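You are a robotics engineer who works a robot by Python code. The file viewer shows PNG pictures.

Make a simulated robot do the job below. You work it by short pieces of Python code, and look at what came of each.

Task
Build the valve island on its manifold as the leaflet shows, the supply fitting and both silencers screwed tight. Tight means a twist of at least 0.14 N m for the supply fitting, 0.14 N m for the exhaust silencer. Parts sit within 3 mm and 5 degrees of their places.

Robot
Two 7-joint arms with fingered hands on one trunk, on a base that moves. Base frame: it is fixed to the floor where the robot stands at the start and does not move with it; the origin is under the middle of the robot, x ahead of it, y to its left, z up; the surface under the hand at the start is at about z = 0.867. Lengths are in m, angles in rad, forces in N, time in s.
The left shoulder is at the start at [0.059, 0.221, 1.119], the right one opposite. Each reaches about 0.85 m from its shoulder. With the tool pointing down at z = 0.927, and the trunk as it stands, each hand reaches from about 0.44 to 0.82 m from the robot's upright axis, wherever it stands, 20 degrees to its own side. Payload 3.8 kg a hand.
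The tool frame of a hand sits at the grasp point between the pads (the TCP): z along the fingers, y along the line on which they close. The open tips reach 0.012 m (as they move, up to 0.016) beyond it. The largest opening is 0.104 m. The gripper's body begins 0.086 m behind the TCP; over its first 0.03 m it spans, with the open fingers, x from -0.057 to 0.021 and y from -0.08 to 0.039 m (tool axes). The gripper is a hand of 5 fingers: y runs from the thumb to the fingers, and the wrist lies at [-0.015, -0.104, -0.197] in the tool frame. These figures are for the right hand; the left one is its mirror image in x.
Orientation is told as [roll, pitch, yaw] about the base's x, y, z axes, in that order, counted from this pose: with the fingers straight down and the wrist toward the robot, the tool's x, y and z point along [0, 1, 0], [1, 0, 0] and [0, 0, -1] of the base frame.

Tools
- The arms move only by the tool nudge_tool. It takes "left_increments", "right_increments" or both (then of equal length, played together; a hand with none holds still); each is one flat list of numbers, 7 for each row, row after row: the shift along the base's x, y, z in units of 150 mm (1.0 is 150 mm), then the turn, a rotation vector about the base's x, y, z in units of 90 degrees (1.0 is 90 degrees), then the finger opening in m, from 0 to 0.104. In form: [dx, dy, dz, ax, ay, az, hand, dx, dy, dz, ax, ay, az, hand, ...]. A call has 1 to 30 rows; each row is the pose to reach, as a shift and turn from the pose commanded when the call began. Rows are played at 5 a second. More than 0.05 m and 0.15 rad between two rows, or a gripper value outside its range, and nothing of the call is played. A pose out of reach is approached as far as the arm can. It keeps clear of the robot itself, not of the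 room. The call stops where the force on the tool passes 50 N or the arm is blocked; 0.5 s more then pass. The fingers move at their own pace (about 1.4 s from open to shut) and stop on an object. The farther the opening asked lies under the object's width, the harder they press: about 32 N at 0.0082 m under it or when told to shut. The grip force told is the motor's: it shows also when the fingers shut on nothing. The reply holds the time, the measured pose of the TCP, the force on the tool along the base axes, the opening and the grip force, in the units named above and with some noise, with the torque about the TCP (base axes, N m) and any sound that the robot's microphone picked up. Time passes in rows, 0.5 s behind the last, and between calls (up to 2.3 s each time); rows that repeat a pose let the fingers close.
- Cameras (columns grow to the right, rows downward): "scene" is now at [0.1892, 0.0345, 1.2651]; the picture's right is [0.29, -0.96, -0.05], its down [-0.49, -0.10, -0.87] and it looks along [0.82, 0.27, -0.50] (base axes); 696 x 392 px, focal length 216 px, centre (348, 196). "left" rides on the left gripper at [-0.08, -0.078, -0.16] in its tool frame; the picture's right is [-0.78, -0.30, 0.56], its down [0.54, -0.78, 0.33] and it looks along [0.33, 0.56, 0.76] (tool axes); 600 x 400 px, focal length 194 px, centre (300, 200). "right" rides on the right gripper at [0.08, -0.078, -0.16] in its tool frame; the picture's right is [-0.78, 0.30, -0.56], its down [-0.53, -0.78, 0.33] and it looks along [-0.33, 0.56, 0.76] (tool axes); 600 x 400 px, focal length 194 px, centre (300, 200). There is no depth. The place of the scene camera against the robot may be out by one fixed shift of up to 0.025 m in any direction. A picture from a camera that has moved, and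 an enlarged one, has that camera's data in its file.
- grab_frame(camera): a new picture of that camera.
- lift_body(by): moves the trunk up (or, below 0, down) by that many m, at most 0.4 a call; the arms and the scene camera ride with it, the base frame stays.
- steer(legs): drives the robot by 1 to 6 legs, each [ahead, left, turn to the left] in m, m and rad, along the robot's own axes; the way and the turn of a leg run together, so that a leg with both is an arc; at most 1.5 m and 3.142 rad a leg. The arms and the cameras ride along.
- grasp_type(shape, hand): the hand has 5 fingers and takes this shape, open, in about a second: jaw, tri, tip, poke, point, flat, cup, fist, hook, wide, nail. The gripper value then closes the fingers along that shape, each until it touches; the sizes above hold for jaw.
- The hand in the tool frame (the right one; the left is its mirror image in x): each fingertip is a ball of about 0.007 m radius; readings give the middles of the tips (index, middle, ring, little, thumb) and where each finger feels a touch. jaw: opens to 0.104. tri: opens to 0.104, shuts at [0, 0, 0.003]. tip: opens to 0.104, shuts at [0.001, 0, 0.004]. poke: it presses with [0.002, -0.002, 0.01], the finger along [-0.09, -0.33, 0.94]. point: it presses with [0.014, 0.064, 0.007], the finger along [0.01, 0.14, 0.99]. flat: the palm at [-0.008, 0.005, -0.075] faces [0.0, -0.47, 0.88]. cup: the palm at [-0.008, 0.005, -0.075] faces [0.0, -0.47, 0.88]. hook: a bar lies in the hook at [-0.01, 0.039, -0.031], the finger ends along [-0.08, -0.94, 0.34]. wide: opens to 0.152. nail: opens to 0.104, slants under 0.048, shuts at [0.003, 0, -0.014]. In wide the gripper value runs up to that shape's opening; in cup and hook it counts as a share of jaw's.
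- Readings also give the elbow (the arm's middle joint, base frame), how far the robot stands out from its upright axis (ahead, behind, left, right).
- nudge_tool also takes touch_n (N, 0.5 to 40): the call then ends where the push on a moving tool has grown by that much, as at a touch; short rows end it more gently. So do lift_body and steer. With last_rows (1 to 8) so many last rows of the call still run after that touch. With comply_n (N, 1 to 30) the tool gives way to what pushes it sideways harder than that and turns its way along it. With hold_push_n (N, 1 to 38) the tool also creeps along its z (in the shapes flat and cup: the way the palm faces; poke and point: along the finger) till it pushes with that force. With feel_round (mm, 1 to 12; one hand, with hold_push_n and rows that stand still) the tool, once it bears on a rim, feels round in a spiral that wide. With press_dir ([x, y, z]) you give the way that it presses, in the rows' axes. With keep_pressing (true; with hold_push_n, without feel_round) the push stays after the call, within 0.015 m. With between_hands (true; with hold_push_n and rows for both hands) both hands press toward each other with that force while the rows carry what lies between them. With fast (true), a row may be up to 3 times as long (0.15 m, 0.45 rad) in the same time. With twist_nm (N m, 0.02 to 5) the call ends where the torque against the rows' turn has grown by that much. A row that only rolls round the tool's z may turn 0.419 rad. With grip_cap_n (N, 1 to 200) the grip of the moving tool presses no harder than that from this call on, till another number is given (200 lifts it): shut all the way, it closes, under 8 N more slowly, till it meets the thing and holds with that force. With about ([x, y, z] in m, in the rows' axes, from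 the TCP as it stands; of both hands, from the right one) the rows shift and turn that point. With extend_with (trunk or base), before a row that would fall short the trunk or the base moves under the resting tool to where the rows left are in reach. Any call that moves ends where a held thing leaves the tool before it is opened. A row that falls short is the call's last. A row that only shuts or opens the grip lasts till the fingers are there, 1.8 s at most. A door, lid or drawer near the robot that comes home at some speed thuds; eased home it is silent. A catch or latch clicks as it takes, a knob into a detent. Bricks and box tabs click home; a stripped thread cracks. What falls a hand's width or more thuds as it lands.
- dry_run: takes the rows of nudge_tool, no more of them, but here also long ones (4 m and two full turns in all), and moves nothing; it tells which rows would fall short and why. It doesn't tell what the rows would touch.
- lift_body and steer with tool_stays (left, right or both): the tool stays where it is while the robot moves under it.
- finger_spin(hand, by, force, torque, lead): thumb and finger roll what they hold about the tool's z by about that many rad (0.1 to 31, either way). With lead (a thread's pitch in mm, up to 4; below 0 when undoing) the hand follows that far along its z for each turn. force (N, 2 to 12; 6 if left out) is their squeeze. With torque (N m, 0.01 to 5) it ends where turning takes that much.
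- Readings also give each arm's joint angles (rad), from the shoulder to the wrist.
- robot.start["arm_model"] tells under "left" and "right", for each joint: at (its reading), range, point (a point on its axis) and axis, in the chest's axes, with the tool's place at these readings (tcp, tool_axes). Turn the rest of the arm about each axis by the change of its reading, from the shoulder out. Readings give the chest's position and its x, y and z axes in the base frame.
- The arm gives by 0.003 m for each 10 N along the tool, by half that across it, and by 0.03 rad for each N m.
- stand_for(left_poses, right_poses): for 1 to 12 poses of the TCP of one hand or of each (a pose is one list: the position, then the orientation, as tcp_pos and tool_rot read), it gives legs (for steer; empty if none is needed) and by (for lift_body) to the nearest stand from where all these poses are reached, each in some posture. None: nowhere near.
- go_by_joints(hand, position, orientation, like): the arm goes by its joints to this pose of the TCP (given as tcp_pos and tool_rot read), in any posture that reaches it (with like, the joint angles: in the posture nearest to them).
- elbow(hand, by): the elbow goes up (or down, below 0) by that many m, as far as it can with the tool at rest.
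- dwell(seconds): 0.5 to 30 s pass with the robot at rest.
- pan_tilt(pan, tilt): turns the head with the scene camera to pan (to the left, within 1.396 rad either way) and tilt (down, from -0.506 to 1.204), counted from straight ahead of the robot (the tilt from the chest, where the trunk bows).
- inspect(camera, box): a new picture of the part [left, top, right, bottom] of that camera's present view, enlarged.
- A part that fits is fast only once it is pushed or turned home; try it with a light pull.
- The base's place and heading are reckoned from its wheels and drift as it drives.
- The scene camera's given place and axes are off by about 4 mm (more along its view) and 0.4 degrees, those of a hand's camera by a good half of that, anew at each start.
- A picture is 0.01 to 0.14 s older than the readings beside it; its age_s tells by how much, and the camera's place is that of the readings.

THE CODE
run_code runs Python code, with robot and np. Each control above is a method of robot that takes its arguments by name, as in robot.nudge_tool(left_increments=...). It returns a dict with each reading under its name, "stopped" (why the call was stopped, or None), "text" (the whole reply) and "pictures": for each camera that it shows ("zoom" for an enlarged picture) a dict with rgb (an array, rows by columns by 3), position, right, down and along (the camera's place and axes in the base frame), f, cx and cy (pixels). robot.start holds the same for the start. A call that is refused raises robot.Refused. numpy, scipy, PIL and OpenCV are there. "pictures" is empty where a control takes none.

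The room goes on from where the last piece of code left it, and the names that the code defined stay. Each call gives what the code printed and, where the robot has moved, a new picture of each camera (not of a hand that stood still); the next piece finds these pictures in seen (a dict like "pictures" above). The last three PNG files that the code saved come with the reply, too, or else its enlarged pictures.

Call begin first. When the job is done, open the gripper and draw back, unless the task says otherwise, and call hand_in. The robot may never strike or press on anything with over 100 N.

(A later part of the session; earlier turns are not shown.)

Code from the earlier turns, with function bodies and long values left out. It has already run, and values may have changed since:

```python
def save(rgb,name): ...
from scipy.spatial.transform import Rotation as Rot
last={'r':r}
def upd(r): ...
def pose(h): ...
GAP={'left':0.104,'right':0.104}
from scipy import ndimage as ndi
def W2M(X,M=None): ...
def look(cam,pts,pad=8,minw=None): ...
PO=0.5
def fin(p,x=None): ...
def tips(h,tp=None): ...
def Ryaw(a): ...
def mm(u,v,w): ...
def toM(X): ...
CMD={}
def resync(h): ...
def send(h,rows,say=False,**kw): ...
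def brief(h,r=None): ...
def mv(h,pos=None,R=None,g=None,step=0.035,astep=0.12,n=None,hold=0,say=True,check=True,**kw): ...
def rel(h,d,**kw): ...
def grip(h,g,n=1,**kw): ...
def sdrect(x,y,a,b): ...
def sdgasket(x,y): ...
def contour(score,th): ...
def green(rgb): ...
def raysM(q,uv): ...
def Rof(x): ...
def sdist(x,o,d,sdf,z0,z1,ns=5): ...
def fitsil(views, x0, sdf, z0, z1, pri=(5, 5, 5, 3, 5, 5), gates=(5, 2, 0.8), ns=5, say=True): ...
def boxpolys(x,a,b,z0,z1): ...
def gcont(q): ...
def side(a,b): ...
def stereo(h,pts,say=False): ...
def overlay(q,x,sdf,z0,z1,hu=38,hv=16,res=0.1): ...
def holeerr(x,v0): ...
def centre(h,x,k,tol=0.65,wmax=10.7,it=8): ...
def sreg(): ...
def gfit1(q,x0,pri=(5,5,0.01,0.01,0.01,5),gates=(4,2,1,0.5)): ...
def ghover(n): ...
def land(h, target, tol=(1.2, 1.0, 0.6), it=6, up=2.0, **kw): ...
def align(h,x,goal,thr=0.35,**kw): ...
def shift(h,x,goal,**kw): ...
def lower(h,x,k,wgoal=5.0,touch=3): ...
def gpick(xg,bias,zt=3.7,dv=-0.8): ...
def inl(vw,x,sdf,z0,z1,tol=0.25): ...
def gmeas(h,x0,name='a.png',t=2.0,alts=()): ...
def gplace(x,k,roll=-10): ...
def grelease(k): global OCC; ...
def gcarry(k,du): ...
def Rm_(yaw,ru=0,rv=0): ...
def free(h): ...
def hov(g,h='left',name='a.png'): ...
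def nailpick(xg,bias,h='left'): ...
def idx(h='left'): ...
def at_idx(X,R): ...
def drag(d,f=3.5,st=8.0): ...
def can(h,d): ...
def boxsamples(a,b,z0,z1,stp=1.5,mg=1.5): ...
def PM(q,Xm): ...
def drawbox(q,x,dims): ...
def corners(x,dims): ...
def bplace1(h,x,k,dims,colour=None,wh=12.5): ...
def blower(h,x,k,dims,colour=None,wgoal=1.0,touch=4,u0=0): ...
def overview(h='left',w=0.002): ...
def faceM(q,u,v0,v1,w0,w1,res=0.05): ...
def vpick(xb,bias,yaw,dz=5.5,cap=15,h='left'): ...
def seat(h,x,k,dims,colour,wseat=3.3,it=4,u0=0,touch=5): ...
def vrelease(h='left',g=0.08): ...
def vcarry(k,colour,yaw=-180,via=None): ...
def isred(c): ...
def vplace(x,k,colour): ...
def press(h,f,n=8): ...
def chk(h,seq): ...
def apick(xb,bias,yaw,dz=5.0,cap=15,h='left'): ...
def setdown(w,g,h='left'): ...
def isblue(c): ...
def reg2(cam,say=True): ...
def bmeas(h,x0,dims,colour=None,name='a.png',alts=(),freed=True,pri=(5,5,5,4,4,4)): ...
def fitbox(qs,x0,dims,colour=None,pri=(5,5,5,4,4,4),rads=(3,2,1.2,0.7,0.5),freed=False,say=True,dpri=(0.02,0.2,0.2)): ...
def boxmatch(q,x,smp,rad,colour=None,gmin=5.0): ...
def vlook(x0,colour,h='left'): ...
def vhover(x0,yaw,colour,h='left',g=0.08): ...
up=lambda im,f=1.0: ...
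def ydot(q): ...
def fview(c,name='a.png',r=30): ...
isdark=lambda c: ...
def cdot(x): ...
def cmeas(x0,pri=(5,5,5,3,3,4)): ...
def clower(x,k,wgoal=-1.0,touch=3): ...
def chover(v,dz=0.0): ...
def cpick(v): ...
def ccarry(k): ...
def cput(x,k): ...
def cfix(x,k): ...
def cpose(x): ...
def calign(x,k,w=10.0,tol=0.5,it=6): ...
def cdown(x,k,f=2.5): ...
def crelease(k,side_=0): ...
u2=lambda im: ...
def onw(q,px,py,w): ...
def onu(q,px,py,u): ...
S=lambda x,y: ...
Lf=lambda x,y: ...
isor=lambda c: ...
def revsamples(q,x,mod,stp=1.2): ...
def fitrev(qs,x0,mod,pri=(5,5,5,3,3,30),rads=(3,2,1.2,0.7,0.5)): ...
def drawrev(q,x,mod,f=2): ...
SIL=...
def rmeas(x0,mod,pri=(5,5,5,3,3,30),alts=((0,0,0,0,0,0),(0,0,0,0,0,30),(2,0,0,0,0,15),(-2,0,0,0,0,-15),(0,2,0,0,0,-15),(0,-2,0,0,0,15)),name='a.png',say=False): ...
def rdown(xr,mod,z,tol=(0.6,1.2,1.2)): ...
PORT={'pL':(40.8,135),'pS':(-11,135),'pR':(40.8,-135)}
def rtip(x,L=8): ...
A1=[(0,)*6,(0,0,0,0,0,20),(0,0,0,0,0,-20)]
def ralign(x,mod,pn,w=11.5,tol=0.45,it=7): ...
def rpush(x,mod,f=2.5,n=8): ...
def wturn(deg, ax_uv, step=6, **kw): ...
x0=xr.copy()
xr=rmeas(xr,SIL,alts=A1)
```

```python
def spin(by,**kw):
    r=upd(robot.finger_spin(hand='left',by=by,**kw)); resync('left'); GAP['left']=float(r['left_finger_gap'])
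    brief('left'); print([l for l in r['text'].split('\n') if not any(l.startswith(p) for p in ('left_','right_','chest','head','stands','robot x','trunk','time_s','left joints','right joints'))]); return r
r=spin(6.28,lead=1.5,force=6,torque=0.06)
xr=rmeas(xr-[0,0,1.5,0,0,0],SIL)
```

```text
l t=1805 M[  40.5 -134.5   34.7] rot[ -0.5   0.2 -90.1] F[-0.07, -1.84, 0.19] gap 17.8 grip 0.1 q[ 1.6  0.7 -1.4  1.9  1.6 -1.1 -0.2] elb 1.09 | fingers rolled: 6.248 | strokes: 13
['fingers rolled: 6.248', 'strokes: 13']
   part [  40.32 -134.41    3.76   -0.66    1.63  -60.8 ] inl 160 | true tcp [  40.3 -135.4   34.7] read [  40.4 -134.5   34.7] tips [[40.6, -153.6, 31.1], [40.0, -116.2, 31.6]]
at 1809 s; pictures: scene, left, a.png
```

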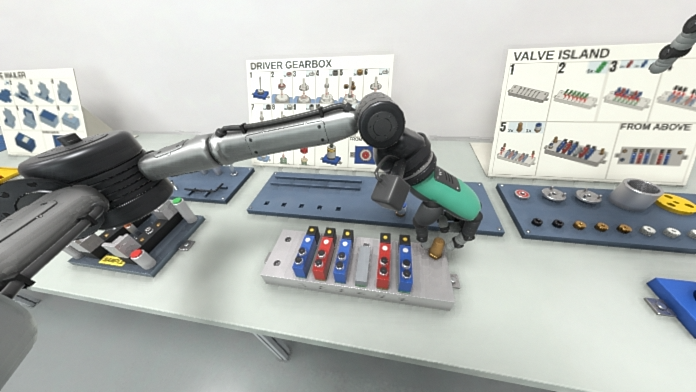

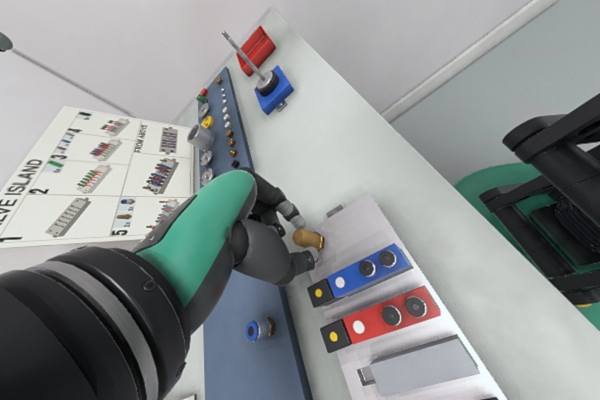

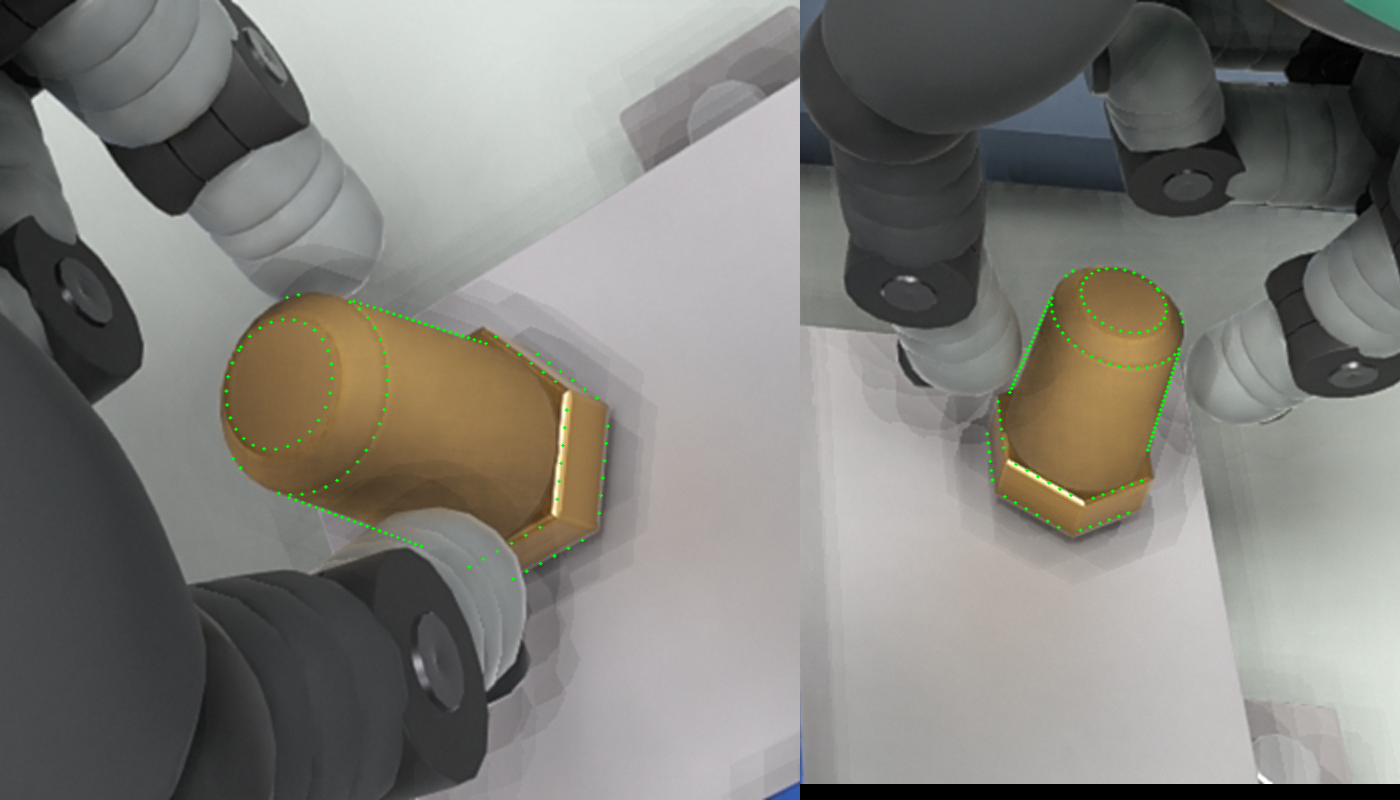

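```python
r=spin(13,lead=2.4,force=6,torque=0.06)
xr=rmeas([40.5,-134.7,0.5,0,0,0],SIL)
```

```text
l t=1890 M[  36.4 -127.    28.2] rot[  0.1   0.4 -49.9] F[1.0, -3.6, 0.4] gap 33.2 grip 0.0 q[ 1.6  0.7 -1.4  2.2  1.1 -1.2  0.8] elb 1.08 STOPPED: the twist at the wrist rose to the torque asked for | fingers rolled: 12.793 | strokes: 23 | stopped: the twist at the wrist rose to the torque asked for | left_touch: [[0.0003, 0.0183, 0.0057], -, -, -, -]
['fingers rolled: 12.793', 'strokes: 23', 'stopped: the twist at the wrist rose to the torque asked for']
   part [  40.82 -135.27    0.66    0.65    1.62   21.43] inl 161 | true tcp [  37.  -127.5   28. ] read [  36.6 -126.8   28.2] tips [[52.5, -146.0, 23.9], [21.2, -108.5, 25.6]]
at 1893 s; pictures: scene, left, a.png
```

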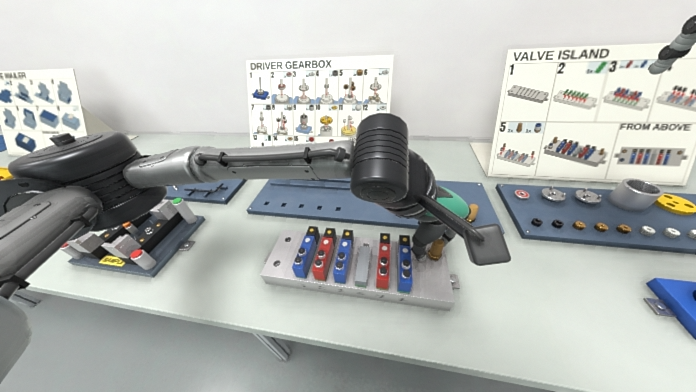

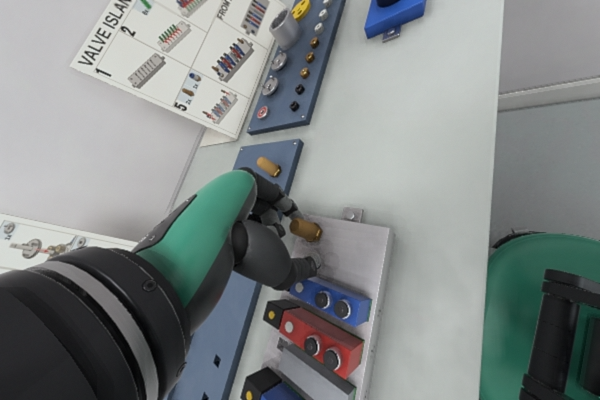

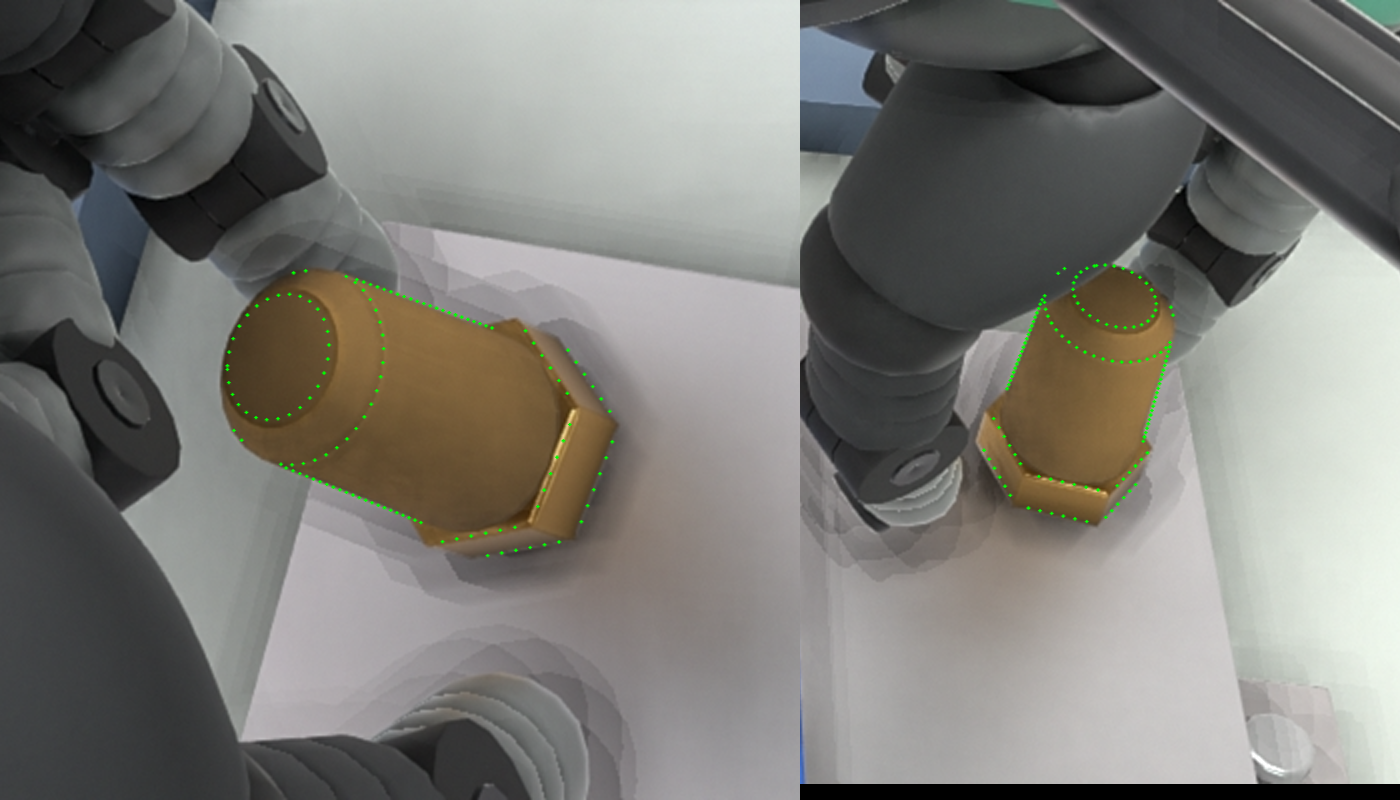

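```python
GAP['left']=0.033
rel('left',(3.8,-7.5,0),step=0.003,hold=1)
mv('left',CMD['left']['p'],R=Ryaw(-75),astep=0.08,hold=1)
xr=rmeas(xr,SIL,alts=A1)
rdown(np.r_[PORT['pR'],0.3,0,0,0],SIL,22,tol=(0.6,0.8,1.2))
xr=rmeas(xr,SIL,alts=A1)
```

```text
l t=1897 M[  41.9 -133.    28.4] rot[  0.1   0.3 -49.7] F[0.5, 0.3, -0.5] gap 35.6 grip 0.0 q[ 1.6  0.7 -1.4  2.2  1.1 -1.2  0.8] elb 1.09
l t=1899 M[  40.5 -134.9   27.7] rot[ -0.2   0.2 -74.7] F[0.6, -0.2, -0.1] gap 35.6 grip 0.1 q[ 1.6  0.7 -1.4  2.   1.4 -1.   0.2] elb 1.08
   part [  40.97 -135.24    0.06    1.06    1.56   21.29] inl 144 | true tcp [  40.2 -134.4   27.6] read [  40.4 -135.    27.7] tips [[46.5, -156.5, 24.9], [33.8, -110.6, 25.3]]
   land 0 [-0.3  0.7  0.9]
   part [  40.75 -135.14    0.49    1.18    1.49   22.58] inl 150 | true tcp [  40.3 -135.    26.1] read [  41.  -134.9   26.7] tips [[46.6, -157.1, 23.4], [33.9, -111.1, 23.8]]
at 1908 s; pictures: scene, left, a.png
```

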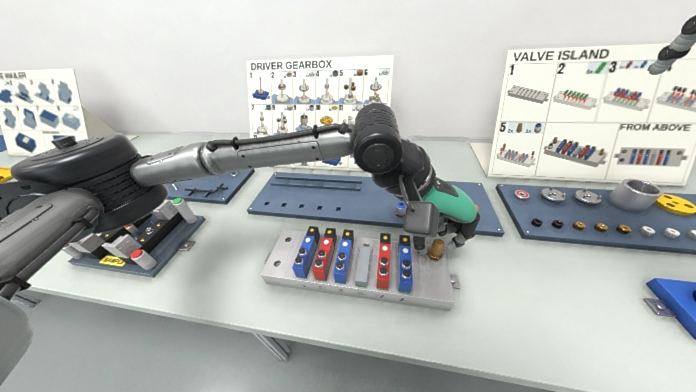

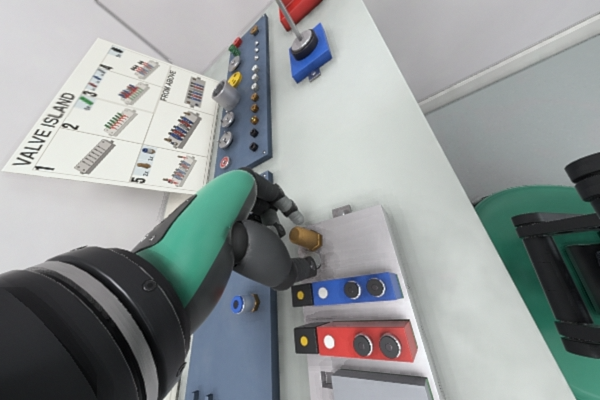

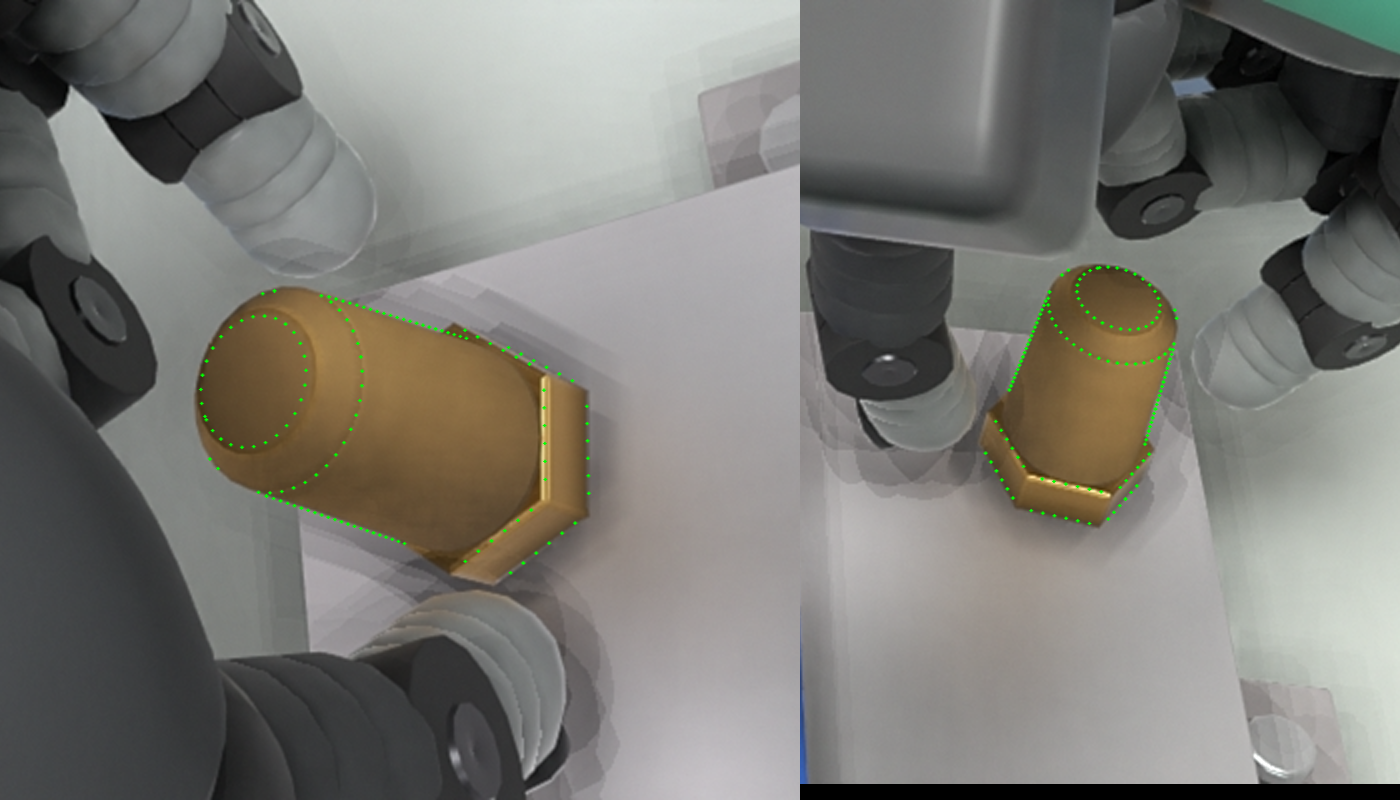

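```python
def tq(n=6):
    T=[];F=[]
    for i in range(n):
        r=upd(robot.dwell(seconds=0.5)); T.append(r['left_wrist_torque']); F.append(r['left_mean force'])
    T=np.array(T); return T.mean(0),np.array(F).mean(0),T.std(0)
T0,F0,sd=tq(10); print('base',np.round(T0,3),np.round(F0,2),np.round(sd,3))
grip('left',0.0,n=8,grip_cap_n=25)
def axtq(pn,n=6):
    T,F,sd=tq(n); T=T-T0; F=F-F0; tp=last['tp']; 
    arm=pose('left')[0]+last['bias']-mm(*PORT[pn],0); tz=T[2]+arm[0]*F[1]-arm[1]*F[0]
    print('   twist %.3f (at tcp %.3f) F'%(tz,T[2]),np.round(F,1),'grip',last['r']['left_gripper_force'],'tips',np.round(np.array(last['r']['left_fingertips'])[[0,4]]*1000,1).tolist()); return tz
last['bias']=last['tp'][0]-pose('left')[0]
axtq('pR')
for i in range(3):
    last['tp']=(pose('left')[0]+last['bias'],pose('left')[1])
    wturn(-6,PORT['pR'],step=2,twist_nm=0.16); t=axtq('pR')
    if t>0.15: break
xr=rmeas(xr,SIL,alts=A1)
```

```text
base [-0.003  0.009 -0.01 ] [-0.04  0.01  0.07] [0.019 0.016 0.02 ]
l t=1918 M[  40.7 -134.4   26.5] rot[ -0.2   0.  -75. ] F[-0.41, 0.4, 0.35] gap 13.0 grip 24.6 q[ 1.6  0.7 -1.4  2.   1.4 -1.   0.2] elb 1.08 | left_touch: [[-0.0001, 0.0092, 0.0036], -, -, -, [0.0004, -0.0076, 0.0024]]
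   twist 0.006 (at tcp 0.007) F [-1.   0.7  0.9] grip 25.2 tips [[-0.3, 13.9, 2.0], [-1.7, -11.8, 1.0]]
l t=1923 M[  41.3 -134.6   26.6] rot[  0.1   0.2 -80.6] F[0.19, 3.12, 0.94] gap 12.7 grip 24.9 q[ 1.6  0.7 -1.4  2.   1.5 -1.   0. ] elb 1.08 | left_touch: [[-0.0003, 0.0103, 0.0027], -, -, -, [-0.001, -0.0079, 0.0034]]
   torque [0.02, 0.03, 0.03]
   twist 0.060 (at tcp 0.060) F [-0.1  3.2  1. ] grip 25.1 tips [[-1.9, 12.8, 3.0], [-0.5, -11.9, 3.0]]
l t=1927 M[  41.4 -134.6   26.6] rot[ -0.1   0.2 -86.6] F[0.08, 3.33, 1.05] gap 12.8 grip 25.0 q[ 1.6  0.7 -1.4  2.   1.6 -1.1 -0.1] elb 1.08 | left_touch: [[-0.0004, 0.01, 0.0034], -, -, -, [-0.0017, -0.0083, 0.0027]]
   torque [-0.04, -0.01, 0.14]
   twist 0.121 (at tcp 0.120) F [0.  3.8 1. ] grip 24.8 tips [[-1.9, 12.8, 3.0], [-0.5, -11.9, 3.0]]
l t=1932 M[  42.4 -134.    26.9] rot[  0.2   0.1 -92.5] F[0.43, 3.18, 1.14] gap 12.8 grip 25.4 q[ 1.6  0.7 -1.4  1.9  1.6 -1.1 -0.3] elb 1.08 | left_touch: [[-0.0012, 0.0086, 0.0032], -, -, -, [-0.0025, -0.0081, 0.0028]]
   torque [0.02, 0.02, 0.09]
   twist 0.123 (at tcp 0.120) F [-0.   2.9  0.9] grip 24.9 tips [[-1.9, 12.8, 3.0], [-1.7, -13.2, 3.2]]
   part [  41.94 -135.51   -2.18    2.28    3.72   12.91] inl 96 | true tcp [  43.2 -133.3   26.9] read [  42.2 -134.1   26.9] tips [[40.8, -146.0, 23.9], [42.0, -120.1, 23.7]]
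at 1938 s; pictures: scene, left, a.png
```

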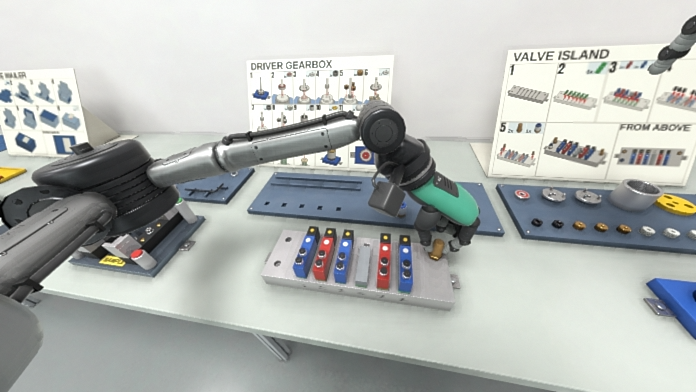

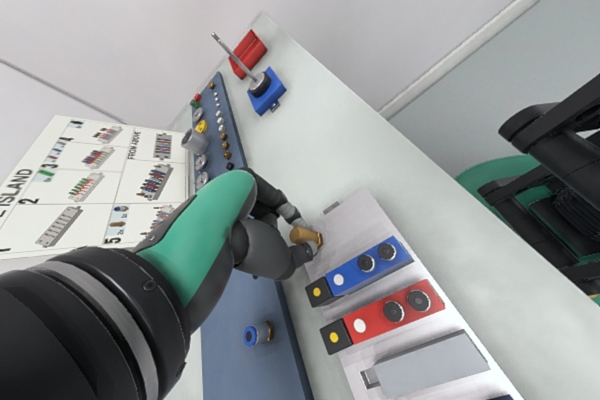

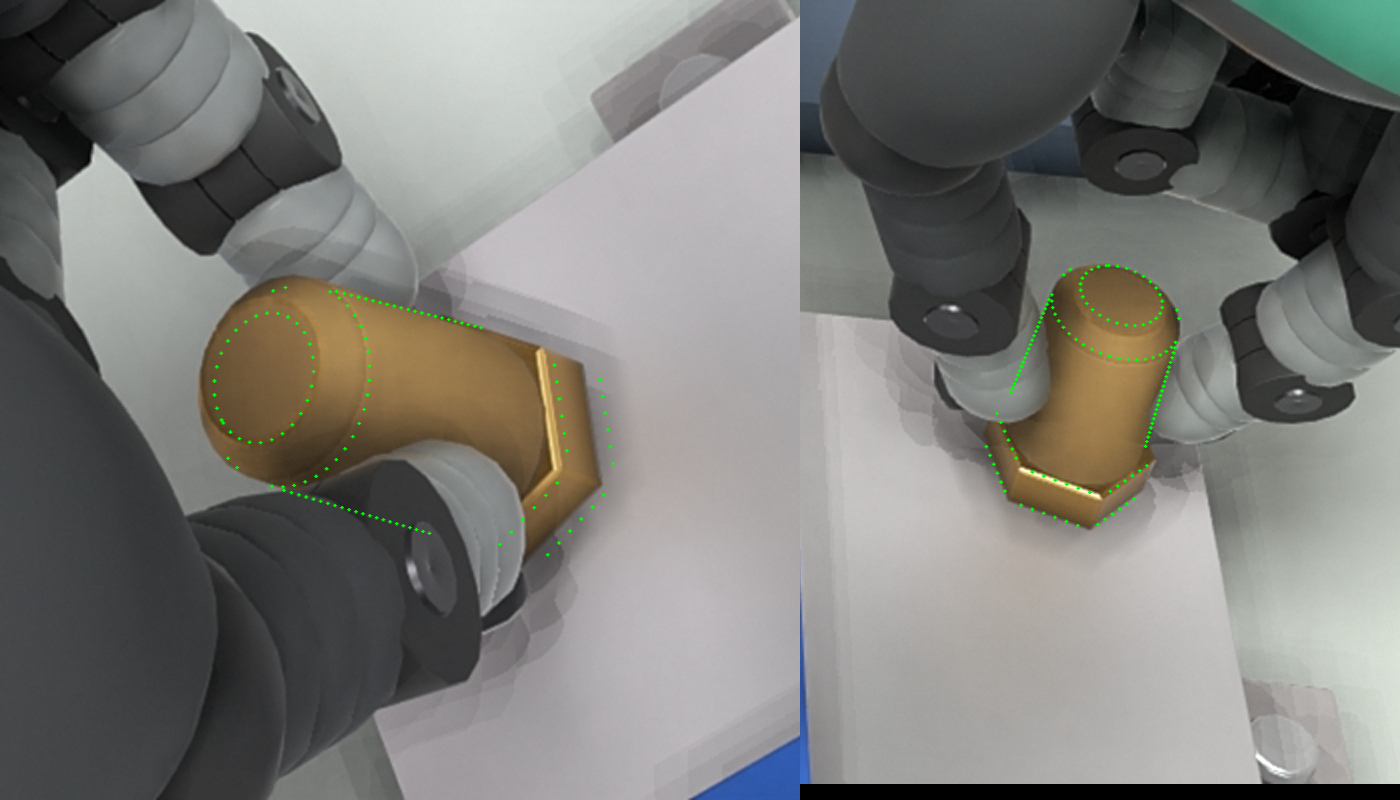

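```python
def hexang(pn,mod,a0):
    xs=reg2('scene',say=False); b=fin(look('scene',corners([*PORT[pn],-8,0,0,0],[14,14,50]),pad=4),xs); best=None
    for d in (0,-8,8):
        x,n=fitrev([b],[*PORT[pn],0.2,0,0,a0+d],mod,pri=(1,1,0.2,0.1,0.1,15),rads=(2,1.2,0.7,0.5))
        if best is None or n>best[0]: best=(n,x)
    last['hb']=(b,best[1]); return best[1][5]
ha=13
for i in range(6):
    last['tp']=(pose('left')[0]+last['bias'],pose('left')[1])
    r=wturn(-6,PORT['pR'],step=2,twist_nm=0.12); t=axtq('pR',8); ha=hexang('pR',SIL,ha-4); print('   hex %.1f'%ha)
    if t>0.175 or 'heard' in r['text']: break
save(drawrev(*last['hb'],SIL),'a.png')
```

```text
l t=1942 M[  42.  -133.9   26.9] rot[  0.    0.  -98.5] F[0.26, 1.2, 1.14] gap 12.8 grip 24.9 q[ 1.5  0.6 -1.3  1.9  1.7 -1.1 -0.4] elb 1.07 | left_touch: [[-0.0013, 0.0099, 0.0031], -, -, -, [-0.001, -0.0081, 0.0029]]
   torque [0.01, 0.02, 0.21]
   twist 0.187 (at tcp 0.186) F [-0.2  0.8  0.8] grip 24.9 tips [[-1.9, 12.8, 3.0], [-1.1, -11.9, 3.1]]
   hex 7.9
at 1948 s; pictures: scene, left, a.png
```

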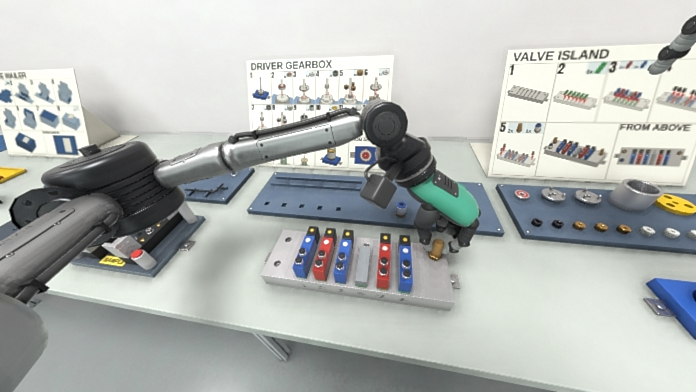

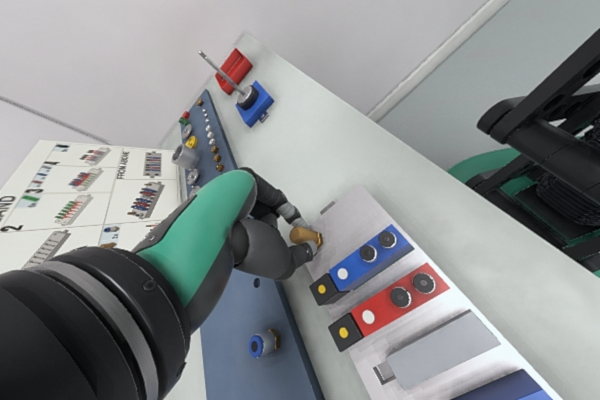

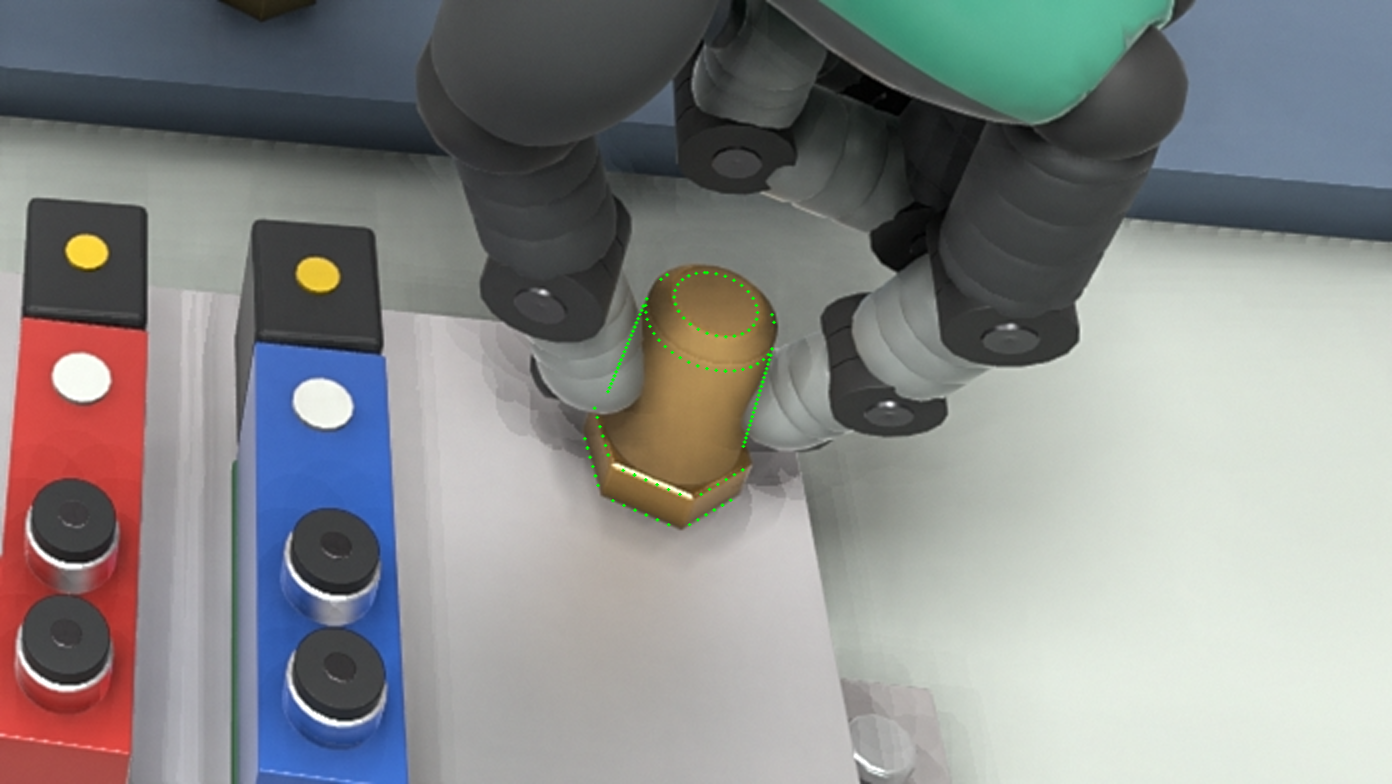

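```python
last['tp']=(pose('left')[0]+last['bias'],pose('left')[1])
r=wturn(-2.5,PORT['pR'],step=1.25,twist_nm=0.08); t=axtq('pR',10); ha=hexang('pR',SIL,ha-2); print('   hex %.1f'%ha)
grip('left',0.03,n=2); assert free('left'); t0=axtq('pR',10); ha=hexang('pR',SIL,ha); print('   hex after release %.1f'%ha)
HEX={'pR':ha}
xr=rmeas([*PORT['pR'],0.2,0,0,ha],SIL,alts=A1)
```

```text
l t=1950 M[  42.  -133.9   25.5] rot[   0.1    0.1 -100.9] F[0.08, 2.43, 1.27] gap 13.0 grip 25.5 q[ 1.5  0.6 -1.3  1.9  1.7 -1.1 -0.5] elb 1.07 | left_touch: [[-0.001, 0.0085, 0.0031], -, -, -, [-0.0002, -0.0084, 0.0034]]
   torque [0.01, -0.03, 0.2]
   twist 0.234 (at tcp 0.232) F [0.5 2.9 1.3] grip 25.2 tips [[-1.9, 12.8, 3.0], [-1.2, -12.9, 2.9]]
   hex 5.5
l t=1960 M[  40.6 -135.2   25. ] rot[   0.1    0.1 -101.3] F[0.19, 1.08, 0.47] gap 32.5 grip 0.1 q[ 1.5  0.6 -1.3  1.9  1.7 -1.1 -0.5] elb 1.07
   twist 0.005 (at tcp 0.005) F [ 0.1 -0.   0. ] grip 0.1 tips [[-1.4, 21.3, 4.0], [0.6, -22.4, 2.3]]
   hex after release 14.8
   part [  40.46 -134.78    1.43    1.21    0.73   24.57] inl 135 | true tcp [  41.1 -135.9   25.5] read [  40.6 -135.2   25. ] tips [[35.5, -156.5, 21.5], [46.0, -114.1, 23.2]]
at 1971 s; pictures: scene, left, a.png
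```

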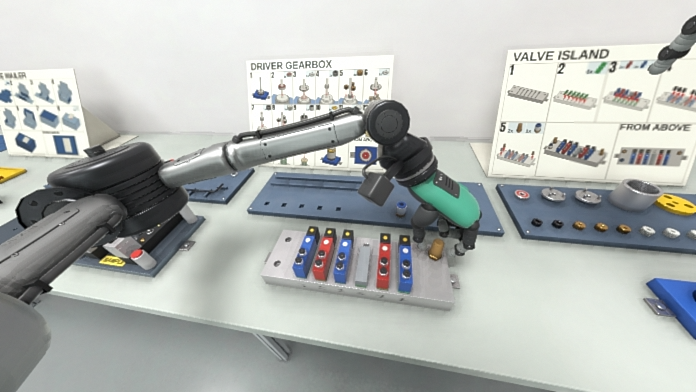

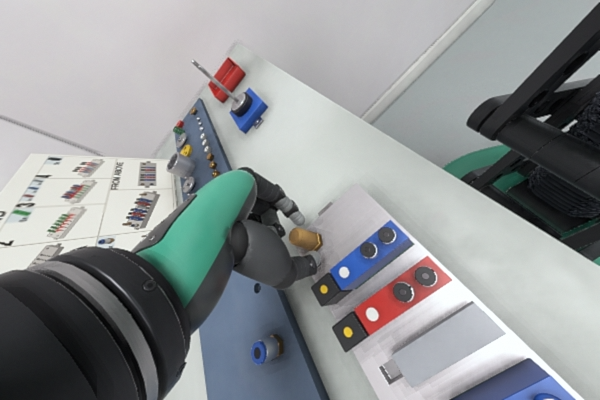

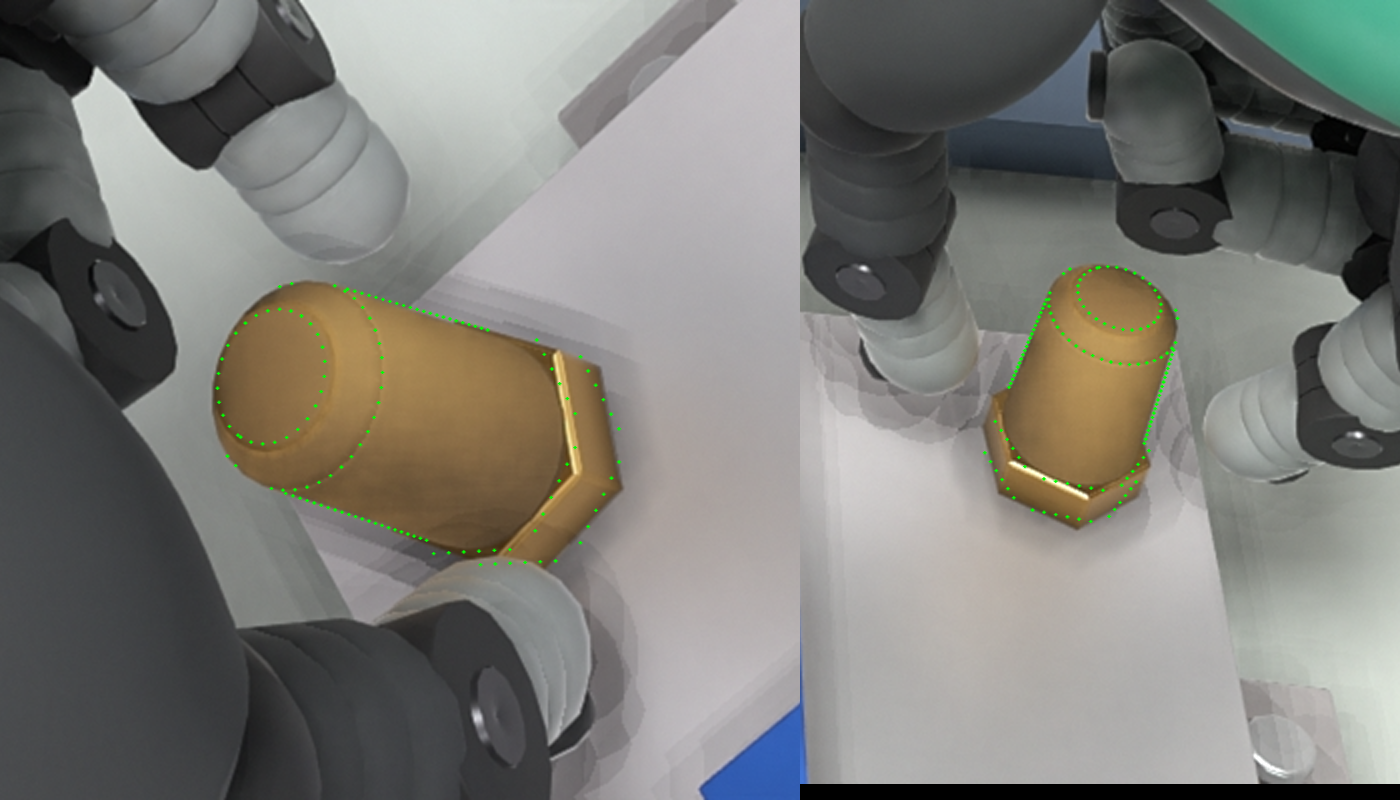

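```python
def hexscan(b,pn,mod,w=0.2):
    im=ndi.gaussian_filter(np.asarray(b['rgb']).astype(np.float32),(1,1,0)); g=np.sqrt(sum(ndi.sobel(im[...,c],0)**2+ndi.sobel(im[...,c],1)**2 for c in range(3))); g=np.sqrt(g)
    best=[]
    for a in np.arange(-30,30,1.0):
        s=0
        for du in (-0.6,-0.3,0,0.3,0.6):
            for dv in (-0.6,-0.3,0,0.3,0.6):
                Rh=mod['hex'][0]; P=[]
                for k in range(6):
                    a0,a1=np.deg2rad(a+60*k),np.deg2rad(a+60*k+60); p0=Rh*np.array([np.cos(a0),np.sin(a0),0]); p1=Rh*np.array([np.cos(a1),np.sin(a1),0]); c=np.array([PORT[pn][0]+du,PORT[pn][1]+dv,w]); vd=W2M(b['position'])*1000-c
                    for t in np.linspace(0,1,12):
                        p=p0+t*(p1-p0)
                        if p[:2]@vd[:2]/np.linalg.norm(vd[:2])>0.3*Rh: P.append(c+p)
                uv=PM(b,np.array(P))-PO; s=max(s,ndi.map_coordinates(g,[uv[:,1],uv[:,0]],order=1).mean())
        best.append((s,a))
    return max(best)[1]
print('hex now',hexscan(last['ab'][1],'pR',SIL)); HEX['pR']=hexscan(last['ab'][1],'pR',SIL)
save(drawrev(last['ab'][1],np.array([*PORT['pR'],0.2,0,0,HEX['pR']]),SIL),'b.png')
rel('left',(0,0,20),step=0.005,say=False); rel('left',(0,0,25),step=0.012,say=False)
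chk('left',[((151.7,-220,70),-90),((151.7,-220,12),-90)])
mv('left',mm(151.7,-220,65),R=Ryaw(-90),g=0.032,step=0.025,say=False); mv('left',mm(151.7,-220,30),step=0.01,hold=1)
xr=rmeas([151.7,-220,-17.6,0,0,0],SIL,pri=(3,3,0.5,0.3,0.3,10),say=True)
```

```text
hex now 6.0
((151.7, -220, 12), -90) 3 every row is in reach
l t=1978 M[ 151.1 -220.7   28.8] rot[ -0.2   0.  -90.2] F[1.1, -0.1, 0.6] gap 33.5 grip 0.1 q[ 1.6  0.2 -1.4  1.2  1.7 -1.1 -0.5] elb 1.08
   reg left 30 inl 24 med 0.099 x [2.91 1.19 3.37] [-0.01 -0.01  0.07]
   reg scene 698 inl 579 med 0.112 x [-0.01 -1.03  0.15] [-0.16  0.    0.02]
   part [ 150.48 -219.44  -17.18   -0.77   -0.26   -0.07] inl 120 | true tcp [ 150.4 -220.8   24.6] read [ 150.8 -220.7   29.1] tips [[150.1, -243.1, 20.1], [150.7, -196.4, 21.7]]
at 1981 s; pictures: scene, left, b.png, a.png
```

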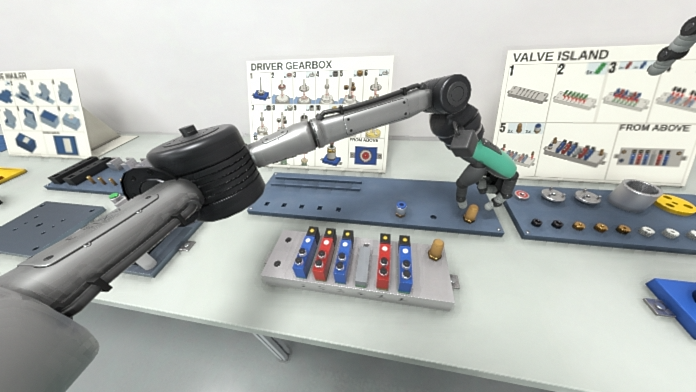

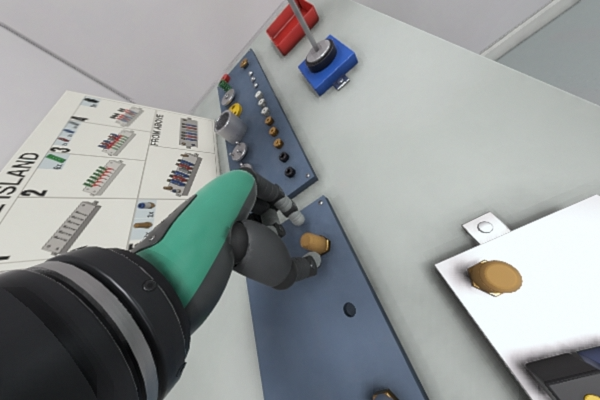

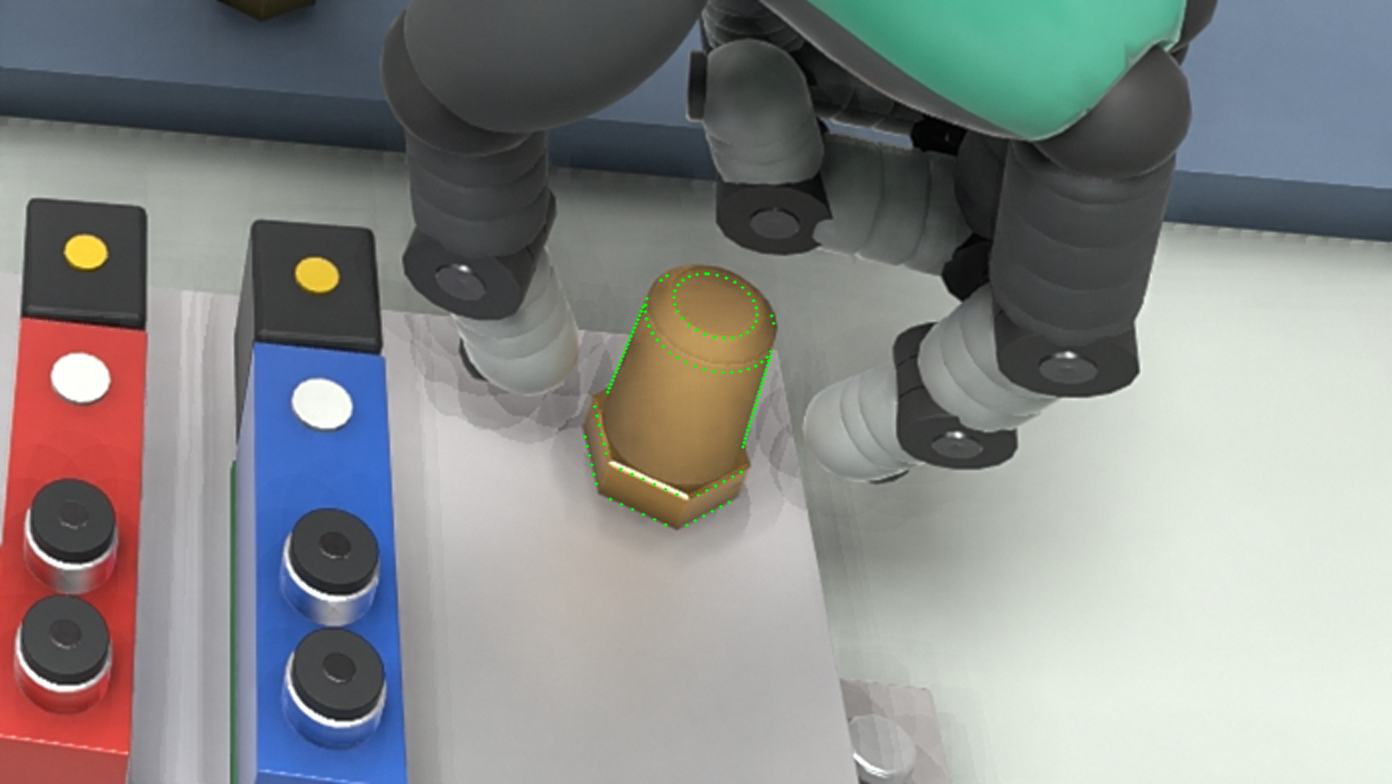

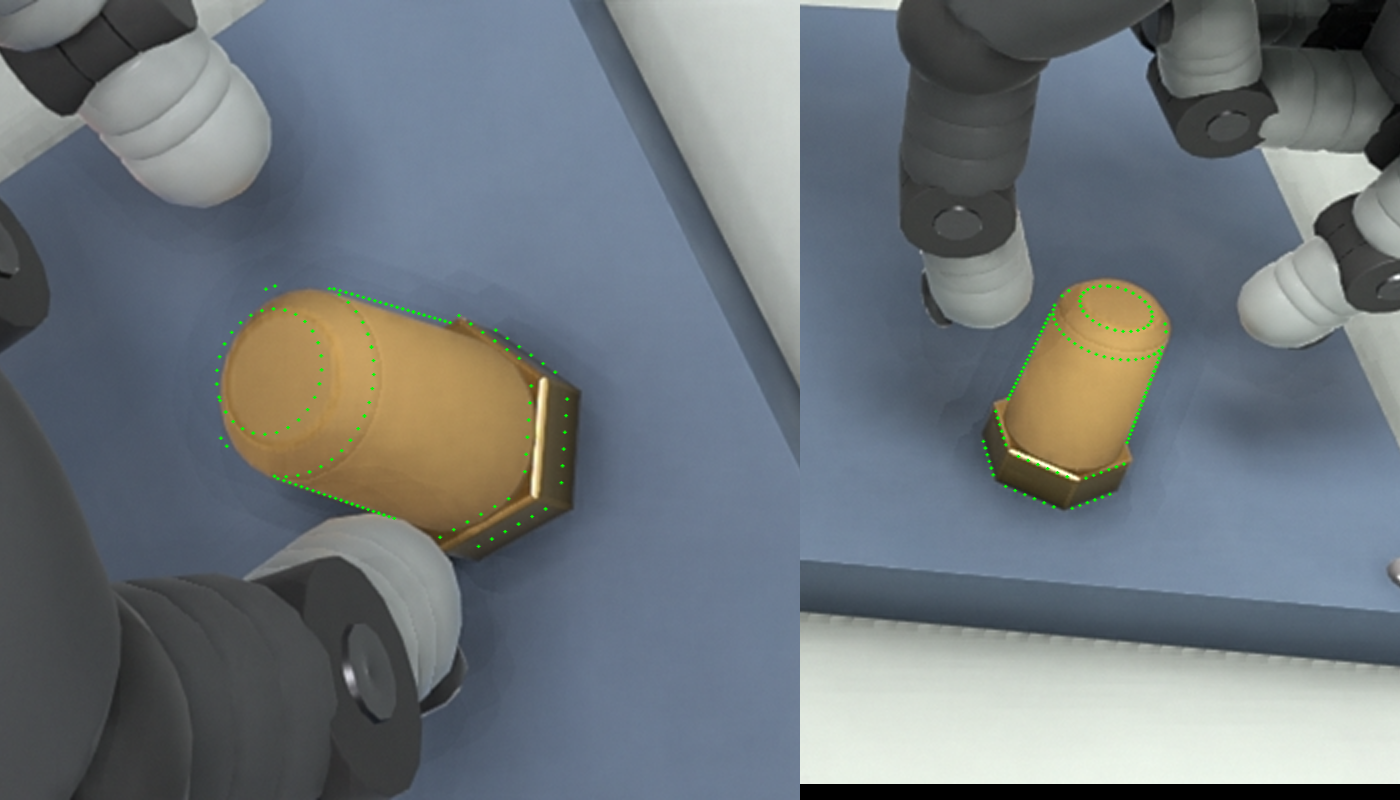

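```python
def rloc(x0,mod,name='a.png'):
    upd(robot.dwell(seconds=0.5)); x0=np.array(x0,float)
    a=fin(look('left',corners(np.r_[x0[:2],x0[2]-8,0,0,0],[14,14,mod['H']+12]),pad=4))
    x,n=fitrev([a],x0,mod,pri=(4,4,1.0,0.3,0.3,10)); last['tp']=pose('left'); save(drawrev(a,x,mod),name)
    print('   part (hand cam)',np.round(x,2),n,'read tcp',np.round(toM(pose('left')[0]),1),[np.round(toM(t),1).tolist() for t in tips('left')]); return x
xr=rloc([151.7,-220,-17,0,0,0],SIL)
rdown(xr,SIL,25)
xr=rloc(xr,SIL)
```

```text
part (hand cam) [ 152.72 -220.53  -18.28   -0.09    0.06   -0.22] 96 read tcp [ 150.9 -220.7   28.8] [[150.6, -243.0, 24.3], [151.2, -196.3, 25.9]]
   land 2 [-0.4  0.4  1.1]
   part (hand cam) [ 153.56 -220.82  -18.2     0.27    0.47    0.58] 97 read tcp [ 153.  -220.1   11.7] [[152.7, -242.4, 7.2], [153.3, -195.7, 8.8]]
at 1989 s; pictures: scene, left, a.png
```

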